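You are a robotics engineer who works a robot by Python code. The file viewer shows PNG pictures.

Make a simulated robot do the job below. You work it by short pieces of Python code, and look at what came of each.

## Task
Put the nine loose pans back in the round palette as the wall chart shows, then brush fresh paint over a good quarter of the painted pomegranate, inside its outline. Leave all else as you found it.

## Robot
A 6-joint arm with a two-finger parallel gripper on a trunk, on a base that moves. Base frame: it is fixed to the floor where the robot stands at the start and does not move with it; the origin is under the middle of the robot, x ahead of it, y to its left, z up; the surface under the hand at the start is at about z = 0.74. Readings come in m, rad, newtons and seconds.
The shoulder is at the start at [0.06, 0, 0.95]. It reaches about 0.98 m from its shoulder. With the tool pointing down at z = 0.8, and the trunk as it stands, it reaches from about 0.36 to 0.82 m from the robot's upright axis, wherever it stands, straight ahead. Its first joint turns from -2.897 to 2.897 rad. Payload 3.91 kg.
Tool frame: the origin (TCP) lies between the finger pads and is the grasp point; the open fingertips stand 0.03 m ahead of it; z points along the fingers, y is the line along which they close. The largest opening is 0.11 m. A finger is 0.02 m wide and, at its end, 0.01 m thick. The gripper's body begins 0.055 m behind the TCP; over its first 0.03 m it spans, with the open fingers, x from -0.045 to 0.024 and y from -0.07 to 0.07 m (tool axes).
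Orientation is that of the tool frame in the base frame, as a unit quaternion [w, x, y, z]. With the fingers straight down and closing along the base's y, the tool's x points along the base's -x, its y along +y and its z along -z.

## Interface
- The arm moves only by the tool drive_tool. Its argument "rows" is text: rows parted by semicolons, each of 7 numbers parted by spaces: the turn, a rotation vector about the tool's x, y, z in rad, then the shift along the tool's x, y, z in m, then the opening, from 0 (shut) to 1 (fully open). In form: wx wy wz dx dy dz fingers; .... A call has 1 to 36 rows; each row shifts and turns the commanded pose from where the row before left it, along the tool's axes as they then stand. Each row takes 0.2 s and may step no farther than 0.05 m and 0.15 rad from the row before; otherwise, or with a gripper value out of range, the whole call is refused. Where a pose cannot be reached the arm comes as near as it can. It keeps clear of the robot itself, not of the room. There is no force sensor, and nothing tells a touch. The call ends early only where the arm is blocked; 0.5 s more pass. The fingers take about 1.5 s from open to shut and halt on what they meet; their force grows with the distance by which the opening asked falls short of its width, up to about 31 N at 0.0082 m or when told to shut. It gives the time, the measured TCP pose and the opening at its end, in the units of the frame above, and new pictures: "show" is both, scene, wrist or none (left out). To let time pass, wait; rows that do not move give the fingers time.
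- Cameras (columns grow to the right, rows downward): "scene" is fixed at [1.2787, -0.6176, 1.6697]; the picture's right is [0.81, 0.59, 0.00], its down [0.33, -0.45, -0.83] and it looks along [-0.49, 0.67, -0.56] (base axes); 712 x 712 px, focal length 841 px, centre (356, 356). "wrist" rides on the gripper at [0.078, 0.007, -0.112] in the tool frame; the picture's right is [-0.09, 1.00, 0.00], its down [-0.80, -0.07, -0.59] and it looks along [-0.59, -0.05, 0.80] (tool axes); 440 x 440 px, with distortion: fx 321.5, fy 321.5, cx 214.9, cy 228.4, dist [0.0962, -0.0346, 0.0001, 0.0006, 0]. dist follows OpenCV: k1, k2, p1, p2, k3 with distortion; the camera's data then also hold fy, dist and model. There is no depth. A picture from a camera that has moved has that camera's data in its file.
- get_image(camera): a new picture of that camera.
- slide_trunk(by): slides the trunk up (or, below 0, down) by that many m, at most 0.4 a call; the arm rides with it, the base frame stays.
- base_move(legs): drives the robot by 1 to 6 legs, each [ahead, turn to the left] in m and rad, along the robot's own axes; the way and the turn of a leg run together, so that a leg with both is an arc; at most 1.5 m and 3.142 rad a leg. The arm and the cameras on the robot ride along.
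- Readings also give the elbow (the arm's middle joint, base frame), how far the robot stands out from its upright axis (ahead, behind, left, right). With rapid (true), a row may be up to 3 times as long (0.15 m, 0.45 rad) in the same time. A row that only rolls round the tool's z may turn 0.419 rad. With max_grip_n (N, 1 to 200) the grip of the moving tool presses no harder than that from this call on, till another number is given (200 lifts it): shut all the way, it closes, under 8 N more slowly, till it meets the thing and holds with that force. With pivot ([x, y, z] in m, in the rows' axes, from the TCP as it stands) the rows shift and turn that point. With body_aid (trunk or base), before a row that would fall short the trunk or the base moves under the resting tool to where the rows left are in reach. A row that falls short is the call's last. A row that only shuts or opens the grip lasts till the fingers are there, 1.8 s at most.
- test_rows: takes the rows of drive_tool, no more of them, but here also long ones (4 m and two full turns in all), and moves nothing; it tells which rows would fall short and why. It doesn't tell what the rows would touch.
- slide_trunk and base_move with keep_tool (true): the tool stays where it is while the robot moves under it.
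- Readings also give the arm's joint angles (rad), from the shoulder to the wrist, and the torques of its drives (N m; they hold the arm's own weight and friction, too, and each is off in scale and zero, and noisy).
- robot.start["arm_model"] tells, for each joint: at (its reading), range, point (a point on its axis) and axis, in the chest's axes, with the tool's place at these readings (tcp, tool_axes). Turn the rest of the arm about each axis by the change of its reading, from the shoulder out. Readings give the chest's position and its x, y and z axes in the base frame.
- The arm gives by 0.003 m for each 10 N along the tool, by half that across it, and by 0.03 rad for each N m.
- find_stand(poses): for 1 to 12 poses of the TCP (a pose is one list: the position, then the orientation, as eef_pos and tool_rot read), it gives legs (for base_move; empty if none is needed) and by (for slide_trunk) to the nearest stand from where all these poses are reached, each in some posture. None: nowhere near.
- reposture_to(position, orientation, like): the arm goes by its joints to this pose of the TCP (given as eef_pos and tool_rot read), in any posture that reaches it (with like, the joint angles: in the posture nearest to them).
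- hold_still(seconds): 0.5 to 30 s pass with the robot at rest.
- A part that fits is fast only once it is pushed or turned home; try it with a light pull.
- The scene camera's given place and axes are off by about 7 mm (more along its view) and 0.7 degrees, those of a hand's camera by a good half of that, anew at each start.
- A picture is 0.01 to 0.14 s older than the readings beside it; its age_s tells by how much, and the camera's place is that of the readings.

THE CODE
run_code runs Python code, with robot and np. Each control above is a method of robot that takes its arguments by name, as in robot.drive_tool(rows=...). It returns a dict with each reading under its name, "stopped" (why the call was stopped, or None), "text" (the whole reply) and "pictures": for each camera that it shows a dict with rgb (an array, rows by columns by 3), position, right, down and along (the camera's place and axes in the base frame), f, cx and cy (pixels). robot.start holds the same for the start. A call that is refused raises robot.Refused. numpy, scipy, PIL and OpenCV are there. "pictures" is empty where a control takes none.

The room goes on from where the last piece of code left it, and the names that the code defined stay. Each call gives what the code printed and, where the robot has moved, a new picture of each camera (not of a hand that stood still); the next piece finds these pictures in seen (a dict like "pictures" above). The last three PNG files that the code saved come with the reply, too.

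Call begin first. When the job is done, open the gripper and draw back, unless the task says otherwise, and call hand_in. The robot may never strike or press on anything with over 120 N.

Request:
begin()

```text
The code runs in /workdir/runs/start0.
time: 0.0
eef_pos: [0.4999, 0.2347, 0.9248]
tool_rot: [0.001, 0.001, 1.0, 0.0]
opening: 0.1101
joint angles: [-0.49, 0.353, 0.0, 1.831, 0.0, 0.958, 0.49]
joint torques: [-0.27, -22.19, 0.51, -6.37, 0.23, 0.08, 0.06]
elbow: [0.2132, 0.0823, 1.3108]
trunk travel left (down, up): [-0.375, 0.235]
robot x, y, heading: [-0.0014, 0.0023, -0.002]
stands out: [0.557, 0.26, 0.304, 0.263]
chest position: [-0.0, -0.0009, 0.9499]
chest axes: [[1.0, 0.0, -0.0001], [0.0, 1.0, -0.0001], [0.0001, 0.0001, 1.0]]
at 0 s; pictures: scene, wrist
```

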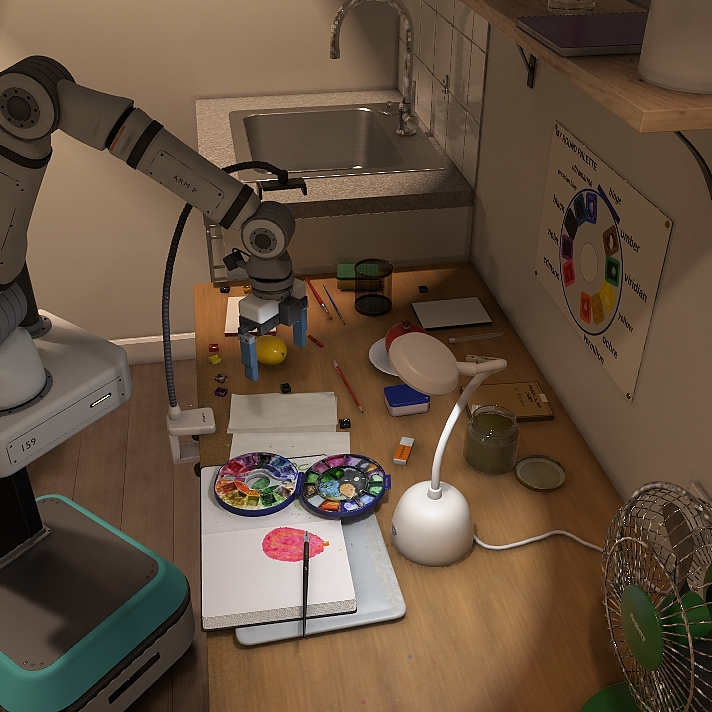

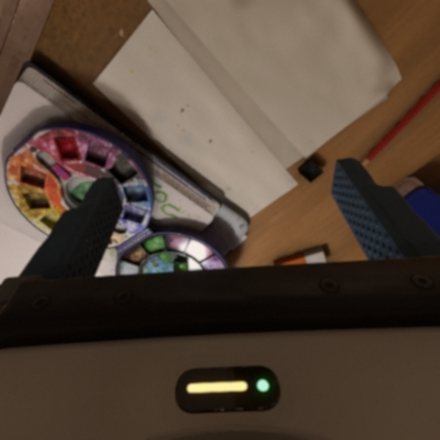

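```python
import numpy as np, cv2, json, time
from PIL import Image
print({k:(v if k not in('pictures','text') else None) for k,v in robot.start.items()})
for k,v in robot.start['pictures'].items():
    print(k,{a:b for a,b in v.items() if a!='rgb'})
S=robot.start['pictures']['scene']['rgb']
def crop(img,x0,y0,x1,y1,s,name,gain=1.0):
    c=img[y0:y1,x0:x1]
    c=cv2.resize(c,None,fx=s,fy=s,interpolation=cv2.INTER_CUBIC)
    if gain!=1.0: c=np.clip(c.astype(float)*gain,0,255).astype(np.uint8)
    Image.fromarray(c).save(name)
crop(S,520,110,690,410,4,'a.png',1.5)
crop(S,180,240,440,450,4,'b.png',1.3)
crop(S,190,430,430,650,4,'c.png',1.2)
```

```text
{'stopped': None, 'text': None, 'time': 0.0, 'eef_pos': [0.4999, 0.2347, 0.9248], 'tool_rot': [0.001, 0.001, 1.0, 0.0], 'opening': 0.1101, 'joint angles': [-0.49, 0.353, 0.0, 1.831, 0.0, 0.958, 0.49], 'joint torques': [-0.27, -22.19, 0.51, -6.37, 0.23, 0.08, 0.06], 'elbow': [0.2132, 0.0823, 1.3108], 'trunk travel left (down, up)': [-0.375, 0.235], 'robot x, y, heading': [-0.0014, 0.0023, -0.002], 'stands out': [0.557, 0.26, 0.304, 0.263], 'chest position': [-0.0, -0.0009, 0.9499], 'chest axes': [[1.0, 0.0, -0.0001], [0.0, 1.0, -0.0001], [0.0001, 0.0001, 1.0]], 'pictures': None, 'arm_model': {'at': [-0.48974, 0.35308, 0.0, 1.83085, -0.00017, 0.95749, 0.48974], 'range': [[-2.86234, 2.86234], [-1.46608, 2.05949], [0.0, 0.0], [0.03491, 2.56563], [-2.86234, 2.86234], [-2.00713, 2.00713], [-3.00197, 3.00197]], 'point': [[0.0599, 0.0, -0.1598], [0.0599, 0.0, 0.0002], [0.0965, 0.0195, 0.1128], [0.2132, 0.0817, 0.3624], [0.3179, 0.1375, 0.3252], [0.4994, 0.2343, 0.1804], [0.4995, 0.2343, 0.1104]], 'axis': [[0.0001, 0.0001, -1.0], [-0.4704, 0.8825, 0.0], [0.0, 0.0, 0.0], [-0.4704, 0.8825, 0.0], [0.7217, 0.3847, -0.5754], [-0.4704, 0.8824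, -0.0001], [0.0001, 0.0, -1.0]], 'slides': [False, False, False, False, False, False, False], 'tcp': [0.4995, 0.2342, -0.0246], 'tool_axes': [[-1.0, -0.0001, -0.0001], [-0.0001, 1.0, 0.0], [0.0001, 0.0, -1.0]]}}
scene {'position': array([ 1.2787, -0.6176,  1.6697]), 'right': array([0.8074, 0.59  , 0.    ]), 'down': array([ 0.3307, -0.4526, -0.8281]), 'along': array([-0.4886,  0.6686, -0.5605]), 'f': 840.7, 'cx': 356.0, 'cy': 356.0, 'age_s': 0.093}
wrist {'position': array([0.4206, 0.2412, 1.0376]), 'right': array([ 8.720e-02,  9.962e-01, -7.000e-04]), 'down': array([ 0.8014, -0.0697,  0.5942]), 'along': array([ 0.5919, -0.0524, -0.8044]), 'f': 321.5, 'cx': 214.9, 'cy': 228.4, 'fy': 321.5, 'dist': array([ 0.0962, -0.0346,  0.0001,  0.0006,  0.    ]), 'model': 'radial', 'age_s': 0.096}
at 0 s; pictures: a.png, b.png, c.png
```

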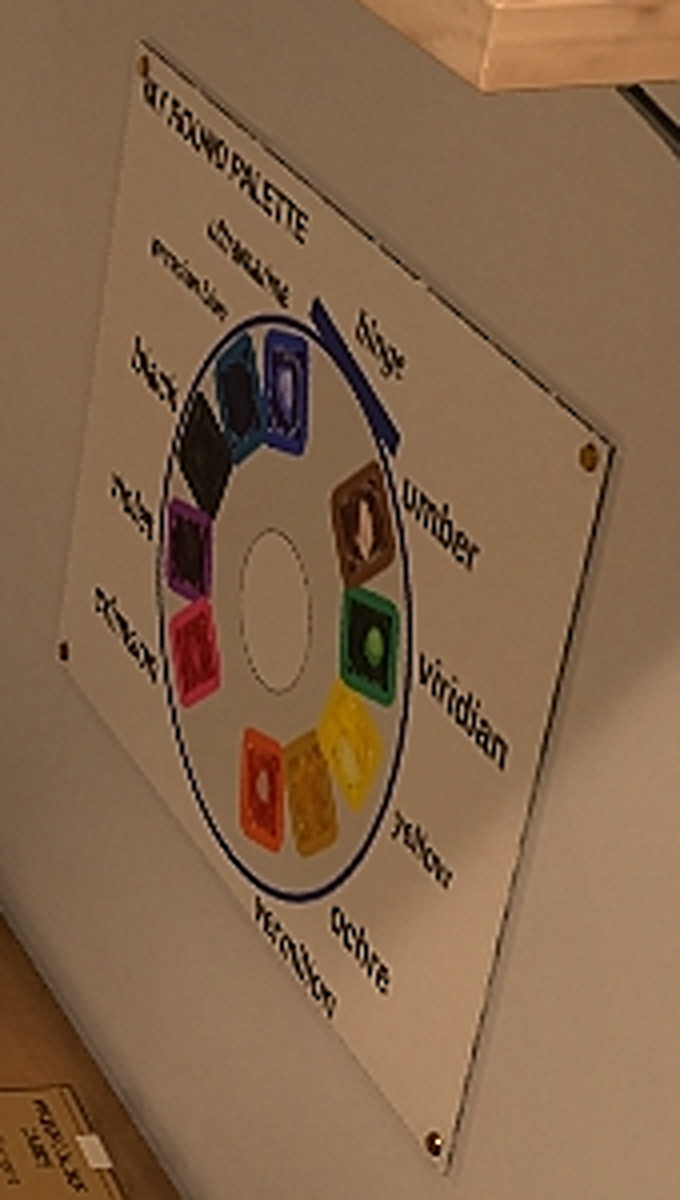

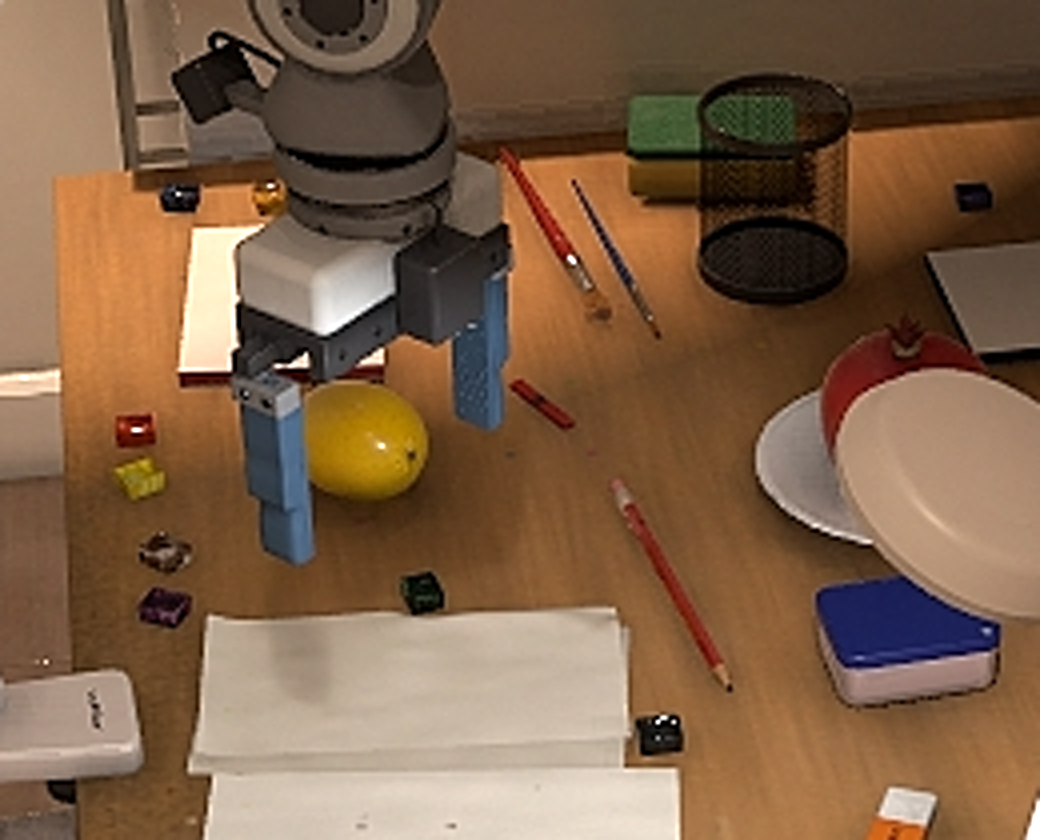

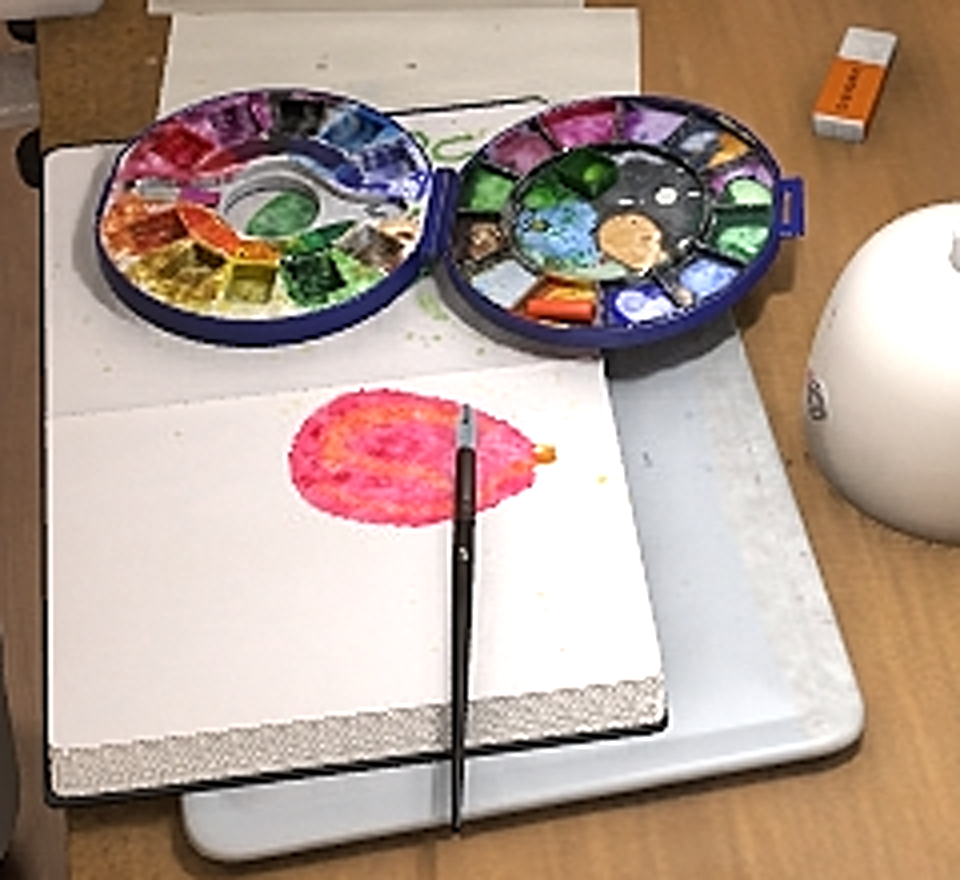

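```python
from scipy.spatial.transform import Rotation as Rot
def q2R(q): return Rot.from_quat([q[1],q[2],q[3],q[0]]).as_matrix()
def R2q(R):
    q=Rot.from_matrix(R).as_quat(); return [q[3],q[0],q[1],q[2]]
def camR(c): return np.array([c['right'],c['down'],c['along']]).T
def Kmat(c): return np.array([[c['f'],0,c['cx']],[0,c.get('fy',c['f']),c['cy']],[0,0,1.]])
def ray(c,u,v):
    d=c.get('dist',None)
    p=cv2.undistortPoints(np.array([[[u,v]]],float),Kmat(c),None if d is None else np.array(d,float))[0,0]
    r=camR(c)@np.array([p[0],p[1],1.]); return r/np.linalg.norm(r)
def onz(c,u,v,z):
    r=ray(c,u,v); p=np.array(c['position']); return p+r*(z-p[2])/r[2]
def proj(c,P):
    P=np.atleast_2d(np.array(P,float)); X=(P-np.array(c['position']))@camR(c)
    x=X[:,0]/X[:,2]; y=X[:,1]/X[:,2]
    d=c.get('dist',None)
    if d is not None:
        r2=x*x+y*y; k=1+d[0]*r2+d[1]*r2*r2+d[4]*r2**3
        x,y=x*k+2*d[2]*x*y+d[3]*(r2+2*x*x), y*k+d[2]*(r2+2*y*y)+2*d[3]*x*y
    return np.stack([c['f']*x+c['cx'],c.get('fy',c['f'])*y+c['cy']],1)
sc0=robot.start['pictures']['scene']
np.set_printoptions(precision=4,suppress=True)
pts={'blue1':(225,289),'ochre':(247,289),'red':(214,347),'yellow':(215,360),'umber':(221,378),'violet':(221,392),'green':(286,388),'black':(345,423),'blue2':(423,289),
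'deskFL':(194,285),'deskFR':(209,711),'deskBL':(471,264),'lemon':(271,352),'jar':(490,460),'lampbase':(432,535),'lid':(540,473),'clamp':(190,420),'cup':(374,305),'plate':(400,360),'bluebox':(406,405),'eraser':(403,452),'fanbase':(630,700)}
for k,(u,v) in pts.items(): print(k,onz(sc0,u,v,0.745))
for k,(u,v) in {'pal':(257,481),'lid':(345,484),'pom':(294,544),'brushtip':(306,531),'brushend':(304,638)}.items(): print(k,onz(sc0,u,v,0.775))
```

```text
blue1 [0.0805 0.5282 0.745 ]
ochre [0.12   0.5571 0.745 ]
red [0.2251 0.3442 0.745 ]
yellow [0.259  0.3121 0.745 ]
umber [0.3104 0.2751 0.745 ]
violet [0.3414 0.2427 0.745 ]
green [0.4302 0.3231 0.745 ]
black [0.5808 0.3046 0.745 ]
blue2 [0.4361 0.788  0.745 ]
deskFL [0.0118 0.5004 0.745 ]
deskFR [ 0.7807 -0.2373  0.745 ]
deskBL [0.4633 0.9545 0.745 ]
lemon [0.3287 0.3977 0.745 ]
jar [0.8337 0.3681 0.745 ]
lampbase [0.8455 0.1675 0.745 ]
lid [0.9149 0.3878 0.745 ]
clamp [0.355  0.1501 0.745 ]
cup [0.3882 0.6667 0.745 ]
plate [0.5501 0.5248 0.745 ]
bluebox [0.6387 0.4112 0.745 ]
eraser [0.706  0.2998 0.745 ]
fanbase [1.186  0.0771 0.745 ]
pal [0.5792 0.0784 0.775 ]
lid [0.6938 0.1538 0.775 ]
pom [0.7097 0.011  0.775 ]
brushtip [0.7076 0.0408 0.775 ]
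brushend [ 0.8223 -0.105   0.775 ]
at 0 s; pictures: none, as the robot has not moved
```

```python
crop(S,140,140,340,480,3,'a.png',1.5)
crop(S,0,280,260,712,2.5,'b.png',1.6)
crop(S,360,280,712,712,2.5,'c.png',1.4)
n=np.array([0.692,0.7216,0]); t=np.array([0.7216,-0.692,0])
for uv in [(174,408),(168,320),(173,260),(187,210),(228,170),(255,164),(283,175),(262,186),(305,186)]:
    r=ray(sc0,*uv); p=sc0['position']
    print(uv,[np.round(p+r*(z-p[2])/r[2],3) for z in (0.78,0.9,1.0,1.1)])
```

```text
(174, 408) [array([0.344, 0.128, 0.78 ]), array([0.47 , 0.028, 0.9  ]), array([ 0.575, -0.056,  1.   ]), array([ 0.68, -0.14,  1.1 ])]
(168, 320) [array([0.121, 0.325, 0.78 ]), array([0.277, 0.198, 0.9  ]), array([0.407, 0.092, 1.   ]), array([ 0.537, -0.014,  1.1  ])]
(173, 260) [array([-0.062,  0.513,  0.78 ]), array([0.119, 0.36 , 0.9  ]), array([0.27 , 0.233, 1.   ]), array([0.42 , 0.106, 1.1  ])]
(187, 210) [array([-0.234,  0.725,  0.78 ]), array([-0.03 ,  0.544,  0.9  ]), array([0.14 , 0.393, 1.   ]), array([0.31 , 0.242, 1.1  ])]
(228, 170) [array([-0.336,  0.983,  0.78 ]), array([-0.118,  0.767,  0.9  ]), array([0.063, 0.587, 1.   ]), array([0.245, 0.408, 1.1  ])]
(255, 164) [array([-0.305,  1.062,  0.78 ]), array([-0.092,  0.835,  0.9  ]), array([0.087, 0.647, 1.   ]), array([0.265, 0.458, 1.1  ])]
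(283, 175) [array([-0.188,  1.046,  0.78 ]), array([0.01 , 0.822, 0.9  ]), array([0.175, 0.635, 1.   ]), array([0.34 , 0.448, 1.1  ])]
(262, 186) [array([-0.183,  0.954,  0.78 ]), array([0.014, 0.742, 0.9  ]), array([0.178, 0.565, 1.   ]), array([0.343, 0.389, 1.1  ])]
(305, 186) [array([-0.09 ,  1.022,  0.78 ]), array([0.095, 0.801, 0.9  ]), array([0.249, 0.617, 1.   ]), array([0.403, 0.432, 1.1  ])]
at 0 s; pictures: a.png, b.png, c.png
```

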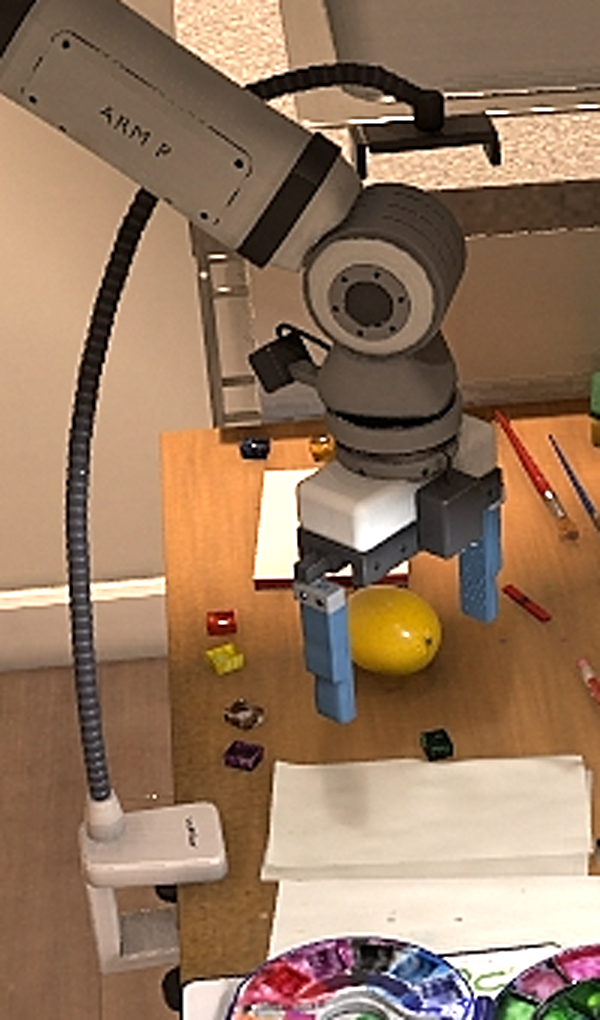

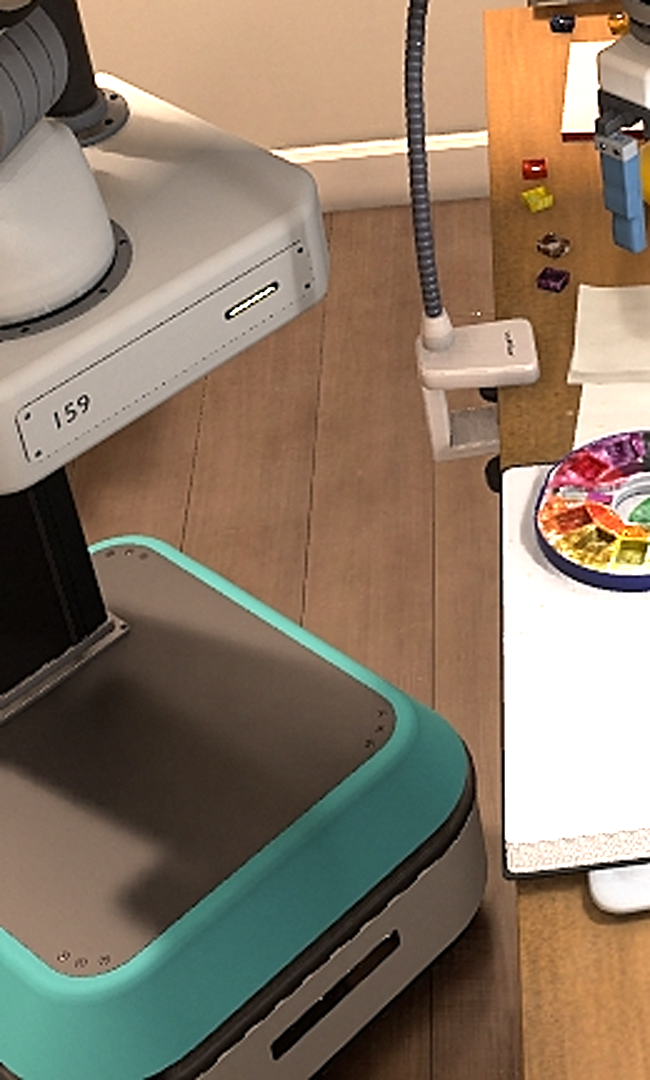

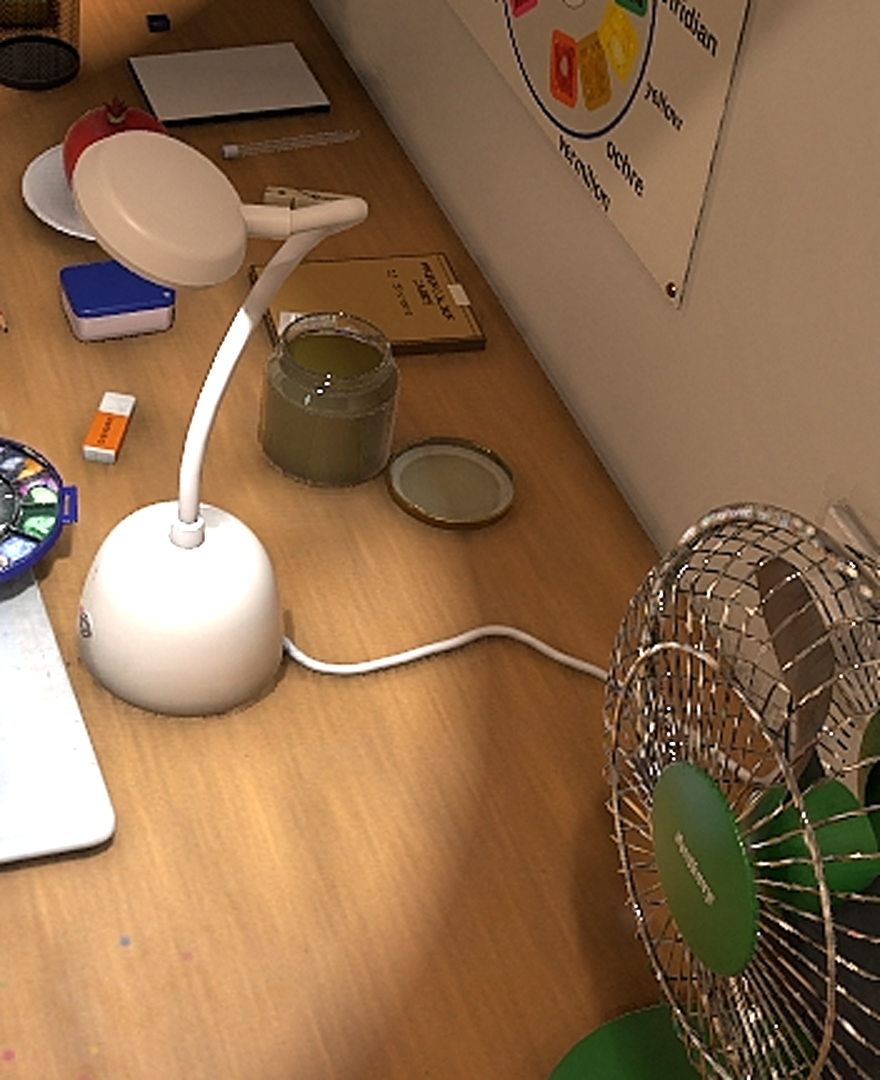

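```python
import pickle
last=robot.start
GRIP=[1.0]
def pose(r=None):
    r=r or last
    return np.array(r['eef_pos'],float), q2R(r['tool_rot'])
CMD=[pose()[0].copy(),np.array([[-1,0,0],[0,1,0],[0,0,-1.]])]
def Rz(a): return Rot.from_rotvec([0,0,a]).as_matrix()
def Rdown(yaw_deg,tilt_deg=0,roll_deg=0):
    # yaw: azimuth of tool -x (direction the camera looks); tilt>0 swings the fingers toward that azimuth
    R0=np.array([[-1,0,0],[0,1,0],[0,0,-1.]])
    return Rz(np.radians(yaw_deg))@Rot.from_rotvec([0,-np.radians(tilt_deg),0]).as_matrix()@Rot.from_rotvec([np.radians(roll_deg),0,0]).as_matrix()@R0
def mkrows(p0,R0,wps,g,step=0.025,astep=0.1):
    rows=[];p=p0.copy();R=R0.copy()
    for (p1,R1) in wps:
        p1=np.array(p1,float); R1=R if R1 is None else R1
        w=Rot.from_matrix(R.T@R1).as_rotvec()
        n=max(1,int(np.ceil(max(np.linalg.norm(p1-p)/step,np.linalg.norm(w)/astep)-1e-9)))
        d=(p1-p)/n
        for i in range(n):
            dl=R.T@d
            rows.append(list(w/n)+list(dl)+[g])
            R=R@Rot.from_rotvec(w/n).as_matrix(); p=p+d
    return rows,p,R
def fmt(rows): return '; '.join(' '.join('%.6f'%x for x in r) for r in rows)
def brief(r):
    p,R=pose(r)
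    print('t=%.1f'%r['time'],'pos',p,'open',r['opening'],'stopped',r['stopped'],'q',r['joint angles'],'chestz',r['chest position'][2])
def path(wps,g=None,step=0.025,astep=0.1,show=None,frm='cmd',quiet=False,**kw):
    global last
    if g is not None: GRIP[0]=g
    p0,R0=(CMD[0],CMD[1]) if frm=='cmd' else pose()
    rows,p,R=mkrows(p0,R0,wps,GRIP[0],step,astep)
    for i in range(0,len(rows),36):
        a=dict(rows=fmt(rows[i:i+36]),**kw)
        if show and i+36>=len(rows): a['show']=show
        last=robot.drive_tool(**a)
        if last['stopped']:
            print('STOPPED',last['text']); CMD[0],CMD[1]=pose(); return last
    CMD[0],CMD[1]=p,R
    pm,Rm=pose()
    if not quiet:
        brief(last); print('   err mm',(pm-p)*1000,'rot',Rot.from_matrix(Rm@R.T).as_rotvec())
    return last
def go(p,R=None,**kw): return path([(p,R)],**kw)
r=go([0.53,0.17,0.93]); print(r['text'])
r=go([0.57,0.03,0.93])
```

```text
t=1.1 pos [0.5296 0.1691 0.9294] open 0.1101 stopped None q [-0.347, 0.349, 0.0, 1.822, 0.002, 0.97, 0.346] chestz 0.9499
   err mm [-0.4 -0.9 -0.6] rot [ 0.002  0.    -0.002]
time: 1.1
eef_pos: [0.5296, 0.1691, 0.9294]
tool_rot: [0.0, 0.001, 1.0, 0.001]
opening: 0.1101
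joint angles: [-0.347, 0.349, 0.0, 1.822, 0.002, 0.97, 0.346]
joint torques: [-0.6, -22.71, 0.43, -6.06, 0.08, 0.01, 0.01]
elbow: [0.2223, 0.0557, 1.308]
joints allow a turn about the tool's z of: [2.618, -3.316]
trunk travel left (down, up): [-0.375, 0.235]
robot x, y, heading: [-0.0014, 0.0023, -0.002]
stands out: [0.584, 0.26, 0.263, 0.263]
chest position: [-0.0, -0.0008, 0.9499]
chest axes: [[1.0, 0.0, -0.0001], [0.0, 1.0, -0.0002], [0.0001, 0.0002, 1.0]]
t=2.8 pos [0.5709 0.0299 0.9308] open 0.1101 stopped None q [-0.058, 0.374, 0.0, 1.782, 0.002, 0.988, 0.056] chestz 0.9499
   err mm [ 0.9 -0.1  0.8] rot [ 0.002  0.    -0.002]
at 3 s; pictures: scene, wrist
```

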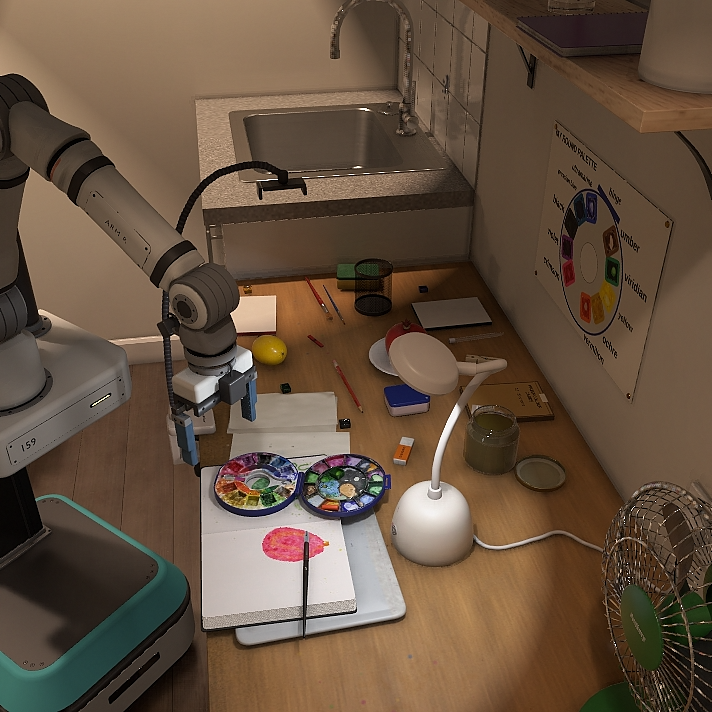

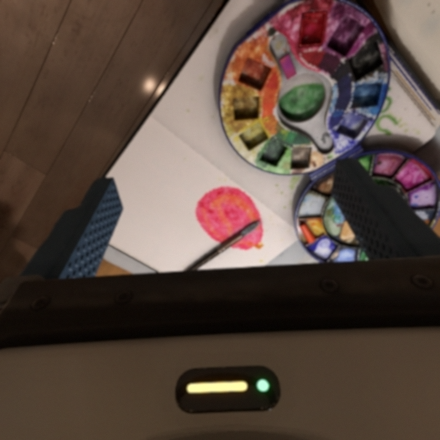

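```python
AM=robot.start['arm_model']
A_at=np.array(AM['at']);A_pt=np.array(AM['point']);A_ax=np.array(AM['axis']);A_rng=np.array(AM['range'])
A_tcp=np.array(AM['tcp']);A_R=np.array(AM['tool_axes']).T
def fk(q,chest=None,Rc=None):
    chest=np.array(last['chest position']) if chest is None else np.array(chest)
    Rc=np.array(last['chest axes']).T if Rc is None else Rc
    R=np.eye(3);t=np.zeros(3);P=[];Rs=[]
    for i in range(7):
        P.append(R@A_pt[i]+t)
        if i!=2:
            Ri=Rot.from_rotvec(A_ax[i]/np.linalg.norm(A_ax[i])*(q[i]-A_at[i])).as_matrix()
            t=t+R@(A_pt[i]-Ri@A_pt[i]); R=R@Ri
        Rs.append(R)
    P.append(R@A_tcp+t)
    return np.array(P)@Rc.T+chest, Rc@R@A_R
P,R=fk(last['joint angles']); print(P,R,last['eef_pos'],last['elbow'])
from scipy.optimize import least_squares
def ik(p,R,q0=None,chest=None,Rc=None):
    q0=np.array(last['joint angles'] if q0 is None else q0,float); idx=[0,1,3,4,5,6]
    def f(x):
        q=np.zeros(7);q[idx]=x;P,Rr=fk(q,chest,Rc)
        return np.r_[P[-1]-p,0.3*Rot.from_matrix(Rr@R.T).as_rotvec()]
    x0=np.clip(q0[idx],A_rng[idx,0]+1e-4,A_rng[idx,1]-1e-4)
    s=least_squares(f,x0,bounds=(A_rng[idx,0],A_rng[idx,1]))
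    q=np.zeros(7);q[idx]=s.x
    return q,np.linalg.norm(s.fun)
LOG={}
def keep(name,cam='wrist',r=None):
    g=robot.get_image(camera=cam); c=g['pictures'][cam]; c=dict(c); c['tp'],c['tR']=pose(g) if 'eef_pos' in g else pose(); c['open']=last['opening']; LOG[name]=c; return c
c=keep('pal0'); print({k:v for k,v in c.items() if k!='rgb'})
crop(c['rgb'],190,0,440,270,4,'a.png',1.4)
LOG['sc1']=keep('sc1','scene')
```

```text
[[ 0.0598 -0.0008  0.7901]
 [ 0.0598 -0.0008  0.9501]
 [ 0.1036  0.0017  1.0618]
 [ 0.2408  0.0097  1.3086]
 [ 0.3602  0.0167  1.2747]
 [ 0.5695  0.0288  1.1357]
 [ 0.5694  0.0289  1.0657]
 [ 0.569   0.029   0.9307]] [[-1.     -0.0009 -0.0026]
 [-0.0009  1.      0.0015]
 [ 0.0026  0.0015 -1.    ]] [0.5709, 0.0299, 0.9308] [0.2396, 0.0107, 1.308]
{'position': array([0.492 , 0.0375, 1.0427]), 'right': array([0.0864, 0.9963, 0.0019]), 'down': array([ 0.8018, -0.0707,  0.5933]), 'along': array([ 0.5912, -0.0498, -0.805 ]), 'f': 321.5, 'cx': 214.9, 'cy': 228.4, 'fy': 321.5, 'dist': array([ 0.0962, -0.0346,  0.0001,  0.0006,  0.    ]), 'model': 'radial', 'age_s': 0.09, 'tp': array([0.5709, 0.0299, 0.9308]), 'tR': array([[-1.   ,  0.002,  0.   ],
       [ 0.002,  1.   ,  0.002],
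       [ 0.   ,  0.002, -1.   ]]), 'open': 0.1101}
at 3 s; pictures: a.png
```

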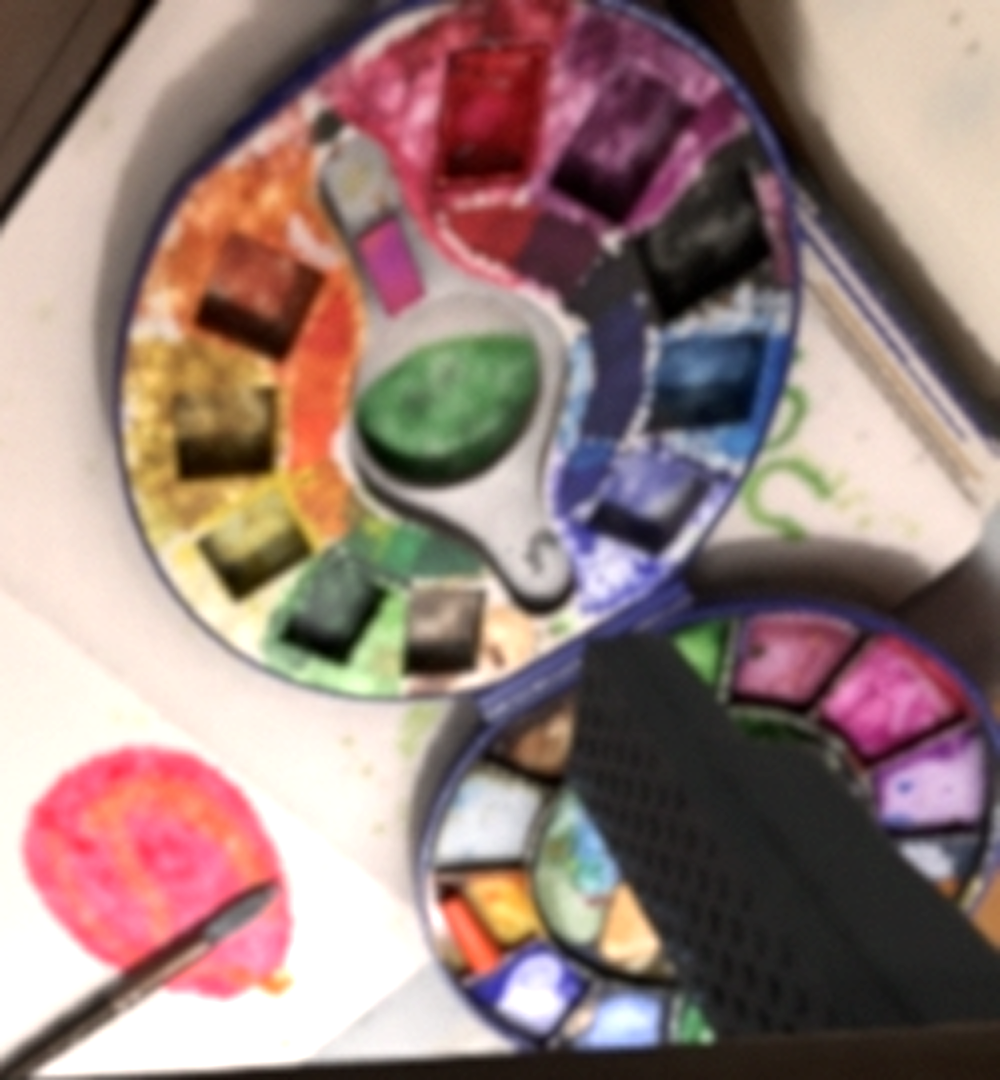

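```python
def wristpose(w,R): return np.array(w)-0+R[:,2]*0.205
R1=Rdown(120,0); R2=Rdown(120,60)
w=np.array([0.60,-0.10,1.13])
for R in (R1,R2):
    print(wristpose(w,R),ik(wristpose(w,R),R))
r=go(wristpose(w,Rdown(0)),Rdown(0))
r=go(wristpose(w,R1),R1,astep=0.14)
c=keep('g0'); Image.fromarray(c['rgb']).resize((880,880),Image.BICUBIC).save('a.png')
r=path([(wristpose(w,Rdown(120,a)),Rdown(120,a)) for a in (20,40,60)])
c=keep('g1'); Image.fromarray(c['rgb']).resize((880,880),Image.BICUBIC).save('b.png')
```

```text
[ 0.6   -0.1    0.925] (array([ 0.1817,  0.4662,  0.    ,  1.6522,  0.    ,  1.0231, -2.2761]), np.float64(5.984955521403414e-12))
[0.5112 0.0538 1.0275] (array([ 0.1818,  0.4662,  0.    ,  1.6521,  0.742 ,  1.7917, -2.4124]), np.float64(1.5449434633690917e-09))
t=4.4 pos [ 0.5995 -0.1024  0.9252] open 0.1101 stopped None q [0.187, 0.468, 0.0, 1.651, 0.002, 1.025, -0.188] chestz 0.9499
   err mm [-0.5 -2.4  0.2] rot [ 0.002  0.    -0.002]
t=7.9 pos [ 0.5989 -0.1019  0.9262] open 0.1101 stopped None q [0.185, 0.466, 0.0, 1.653, 0.002, 1.025, -2.279] chestz 0.9499
   err mm [-1.1 -1.9  1.2] rot [ 0.0027  0.0007 -0.0028]
t=10.8 pos [0.5093 0.0539 1.0267] open 0.1101 stopped None q [0.183, 0.466, 0.0, 1.651, 0.74, 1.794, -2.414] chestz 0.95
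   err mm [-1.9324  0.15   -0.8   ] rot [ 0.0015 -0.0009 -0.0009]
at 11 s; pictures: scene, wrist, a.png, b.png
```

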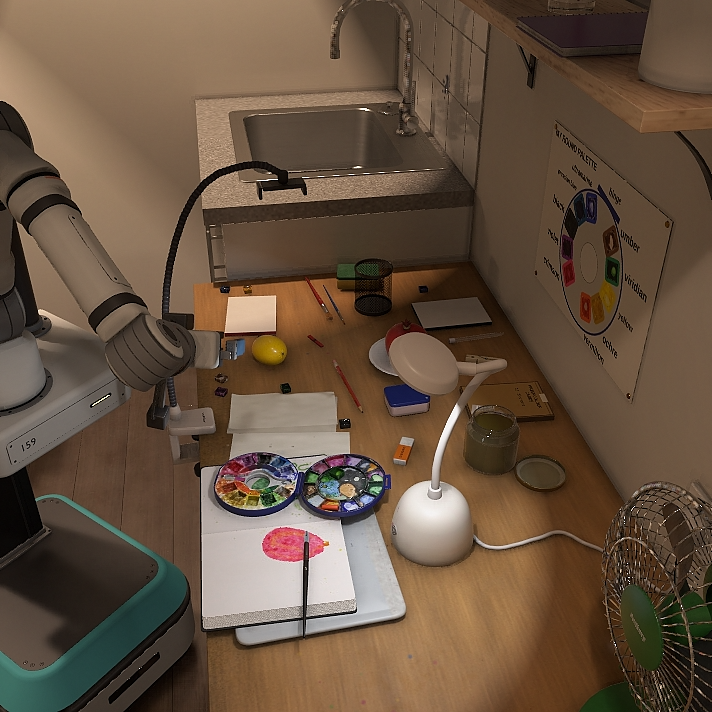

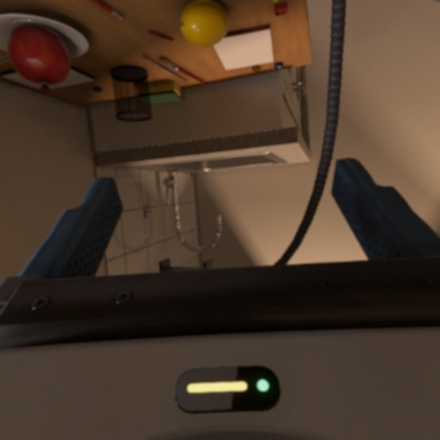

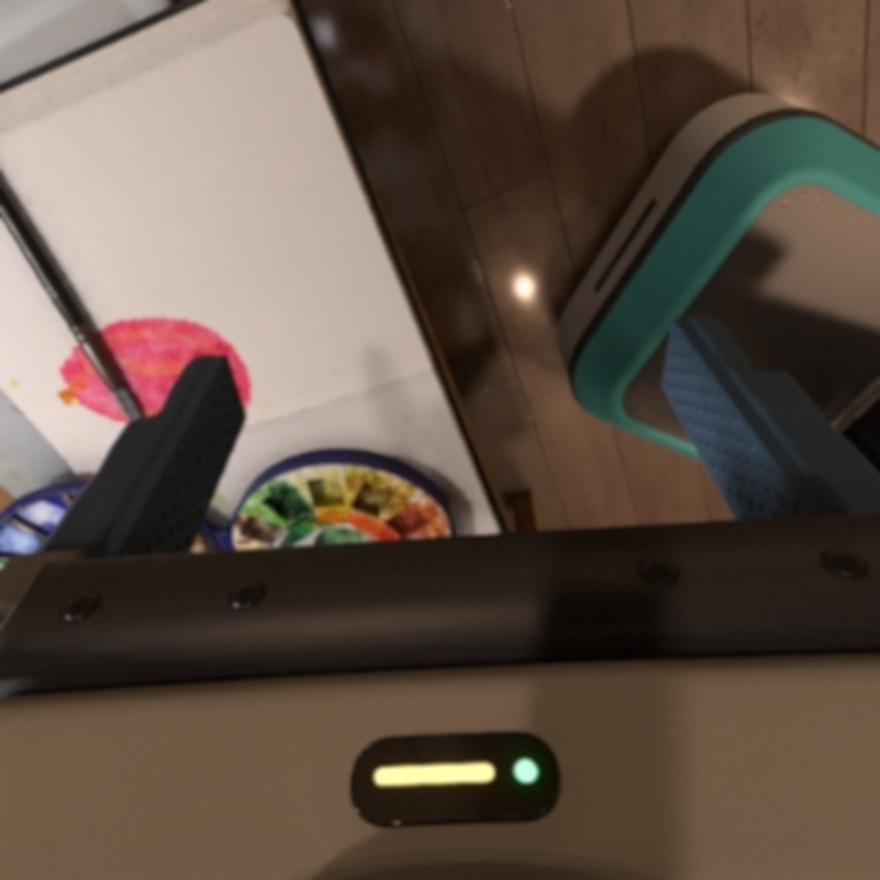

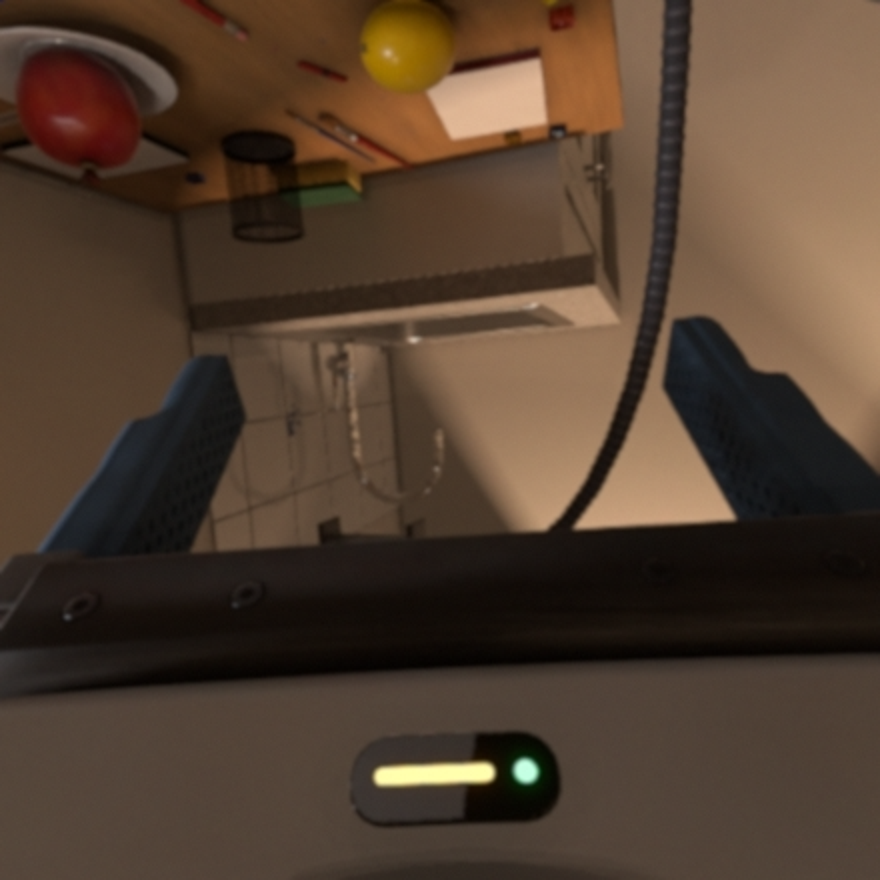

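```python
LOG['sc2']=keep('sc2','scene')
R=Rdown(120,80); print(ik(wristpose(w,R),R))
r=go(wristpose(w,R),R); c=keep('g2'); Image.fromarray(c['rgb']).resize((880,880),Image.BICUBIC).save('a.png')
w=np.array([0.42,-0.32,1.13]); R=Rdown(80,70); print(ik(wristpose(w,R),R))
r=go(wristpose(w,R),R); c=keep('g3'); Image.fromarray(c['rgb']).resize((880,880),Image.BICUBIC).save('b.png')
```

```text
(array([ 0.1785,  0.4525,  0.    ,  1.6758,  1.0026,  2.0071, -2.3294]), np.float64(0.010272213710966349))
t=12.0 pos [0.501  0.0726 1.0839] open 0.1101 stopped None q [0.185, 0.468, 0.0, 1.651, 0.963, 2.014, -2.34] chestz 0.9499
   err mm [  1.9428  -2.238  -10.5021] rot [-0.0374 -0.0216 -0.0029]
(array([ 0.7253,  0.3157,  0.    ,  1.8879,  0.9549,  1.7661, -2.3657]), np.float64(1.7683793929422536e-15))
t=14.2 pos [ 0.4536 -0.1331  1.0575] open 0.1101 stopped None q [0.73, 0.311, 0.0, 1.883, 0.939, 1.745, -2.389] chestz 0.9499
   err mm [ 0.1489 -2.8104 -2.3859] rot [-0.0379 -0.0229 -0.0029]
at 14 s; pictures: scene, wrist, a.png, b.png
```

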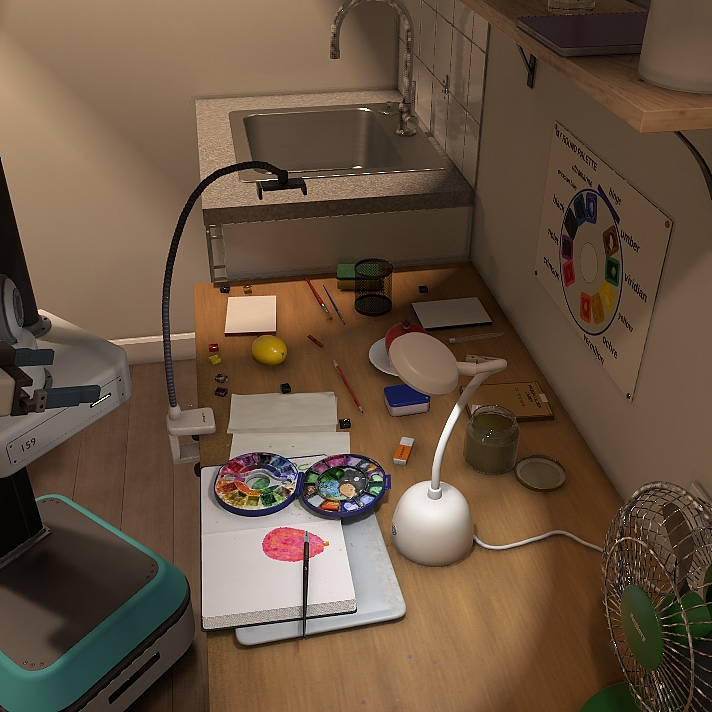

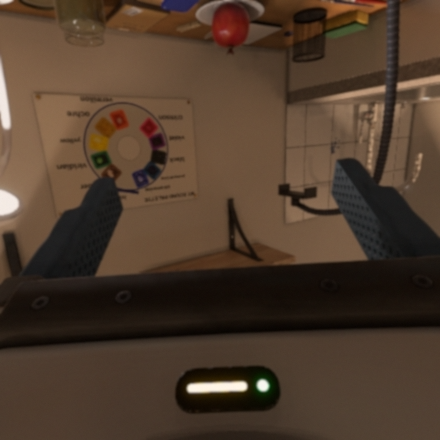

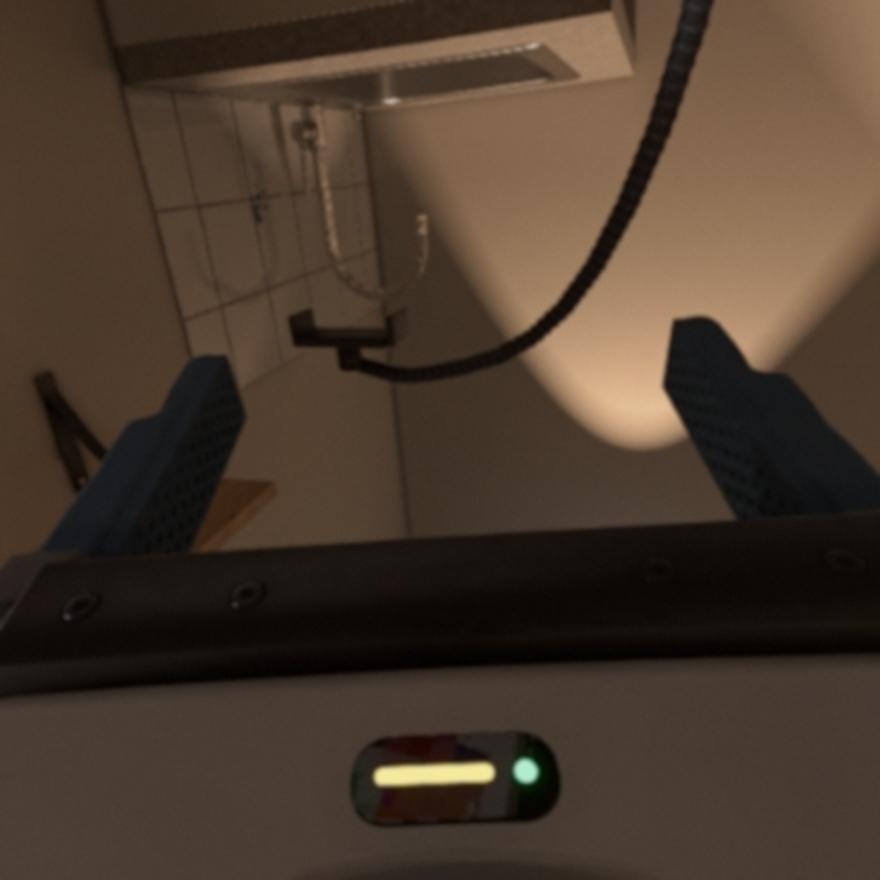

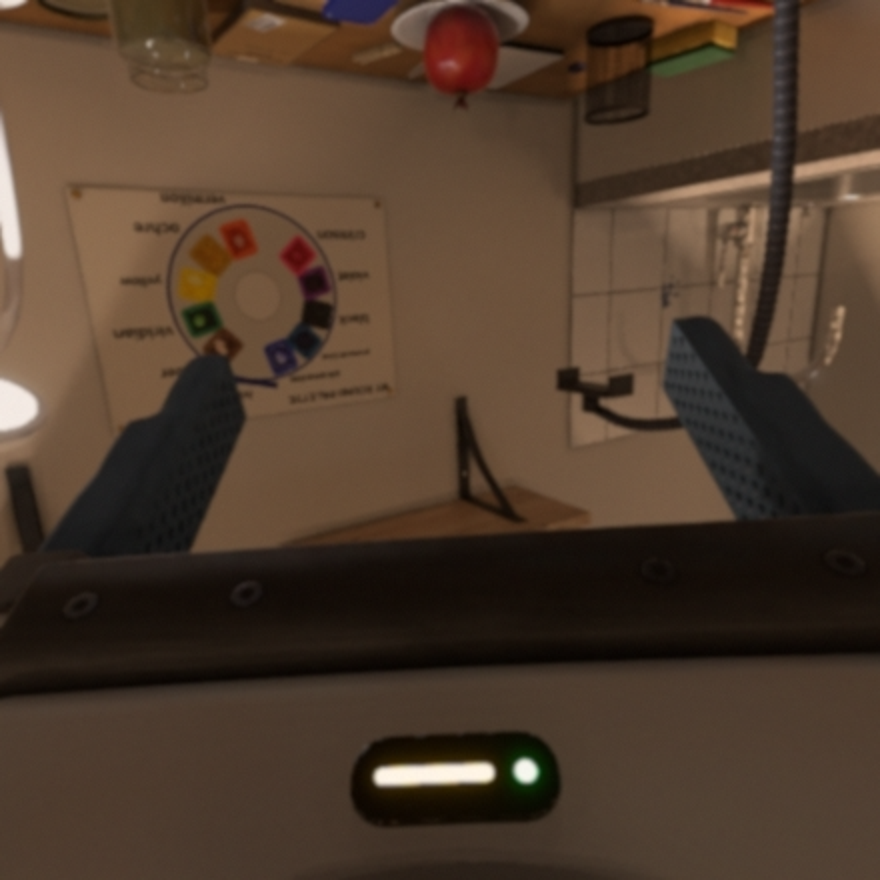

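```python
CMD[0],CMD[1]=pose()
def tri(obs):
    A=np.zeros((3,3));b=np.zeros(3)
    for c,u,v in obs:
        r=ray(c,u,v);M=np.eye(3)-np.outer(r,r);A+=M;b+=M@np.array(c['position'])
    P=np.linalg.solve(A,b)
    return P,[np.round(proj(c,P)[0]-[u,v],1) for c,u,v in obs]
g2,g3,g1=LOG['g2'],LOG['g3'],LOG['g1']
print('holder top',tri([(sc0,283,175),(g2,174,180),(g3,296,201)]))
# curve: intersect scene rays with the g3 curve
def curve3d(c1,uv1,c2,uv2):
    uv2=np.array(uv2,float); tt=np.linspace(0,len(uv2)-1,300)
    dense=np.stack([np.interp(tt,range(len(uv2)),uv2[:,k]) for k in (0,1)],1)
    out=[]
    for u,v in uv1:
        r=ray(c1,u,v);s=np.linspace(0.6,2.2,1600);P=np.array(c1['position'])+s[:,None]*r
        pp=proj(c2,P);d=np.linalg.norm(pp[:,None]-dense[None],axis=2).min(1);i=d.argmin();out.append(np.r_[P[i],d[i]])
    return np.array(out)
uv=[(174,408),(168,360),(166,320),(169,270),(177,235),(190,205),(207,180),(230,168),(255,164),(275,169)]
print(curve3d(sc0,uv,g3,[(393,0),(392,70),(387,130),(378,180),(365,200),(340,212),(315,211),(298,203)]))
print(curve3d(sc0,uv,g2,[(347,0),(330,60),(310,110),(285,150),(255,176),(210,188),(180,182)]))
print(curve3d(sc0,uv,g1,[(339,0),(335,80),(326,160),(305,225),(280,264)]))
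print('lamp head',tri([(sc0,424,365),(g3,-8,203)]))
print('jar rim',tri([(sc0,492,419),(g3,84,38)]))
print('chart corner',tri([(sc0,557,124),(g3,192,195)]),tri([(sc0,629,396),(g3,38,97)]))
print('pomegranate top',tri([(sc0,406,322),(g3,230,50)]))
print('shelf corner',tri([(sc0,424,365),(g3,-8,203)]))
c=g3; crop(c['rgb'][::-1,::-1].copy(),230,210,420,360,6,'a.png',1.7)
```

```text
holder top (array([0.407 , 0.3701, 1.1428]), [array([-0.7, -0.9]), array([ 0.2, -1.9]), array([-1. ,  0.6])])
[[ 0.8107 -0.2443  1.2244  3.716 ]
 [ 0.818  -0.2488  1.2802  7.6825]
 [ 0.3187  0.1594  0.9341  0.2973]
 [ 0.3066  0.1906  1.0109  0.4128]
 [ 0.3875  0.1478  1.1143  0.2506]
 [ 0.2961  0.2621  1.0978  0.0619]
 [ 0.3015  0.3008  1.13    0.1367]
 [ 0.2598  0.3981  1.1103  0.084 ]
 [ 0.3668  0.3495  1.1574  0.157 ]
 [ 0.3933  0.368   1.1491  0.1292]]
[[ 0.269   0.1878  0.7091  0.5967]
 [ 0.6577 -0.1204  1.1446  0.2277]
 [ 0.8052 -0.2343  1.3069  0.7045]
 [ 0.2493  0.2382  0.972   0.6392]
 [ 0.2846  0.2362  1.0501  0.2474]
 [ 0.3009  0.2579  1.1006  0.1694]
 [ 0.3076  0.2951  1.1334  0.0743]
 [ 0.3358  0.3223  1.152   0.2538]
 [ 0.3693  0.3467  1.1589  0.3029]
 [ 0.3958  0.3653  1.1506  0.1192]]
[[ 0.5753 -0.0565  1.0005 80.5885]
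 [ 0.5123 -0.004   1.0217  0.137 ]
 [ 0.4069  0.088   1.0017  4.082 ]
 [ 0.2732  0.2184  0.9882  0.4085]
 [ 0.2743  0.245   1.0437  0.0264]
 [ 0.2927  0.2652  1.0958  0.1251]
 [ 0.2907  0.311   1.124   8.1971]
 [ 0.2856  0.3724  1.1244 29.664 ]
 [ 0.8805 -0.1953  1.446  33.0006]
 [ 0.8949 -0.1904  1.444  25.6163]]
lamp head (array([0.8388, 0.1237, 1.087 ]), [array([-1.4, -7.8]), array([-6.4, -5. ])])
jar rim (array([0.8165, 0.393 , 0.8147]), [array([-0.2, -3.5]), array([-2.3, -2.9])])
chart corner (array([0.7189, 0.7389, 1.1855]), [array([0.7, 1.5]), array([0.6, 0.7])]) (array([1.0035, 0.47  , 0.8989]), [array([-0.4, -4.2]), array([-2.4, -2.4])])
pomegranate top (array([0.5506, 0.5389, 0.8284]), [array([-0.4, -1.5]), array([-0.7, -1.2])])
shelf corner (array([0.8388, 0.1237, 1.087 ]), [array([-1.4, -7.8]), array([-6.4, -5. ])])
at 14 s; pictures: a.png
```

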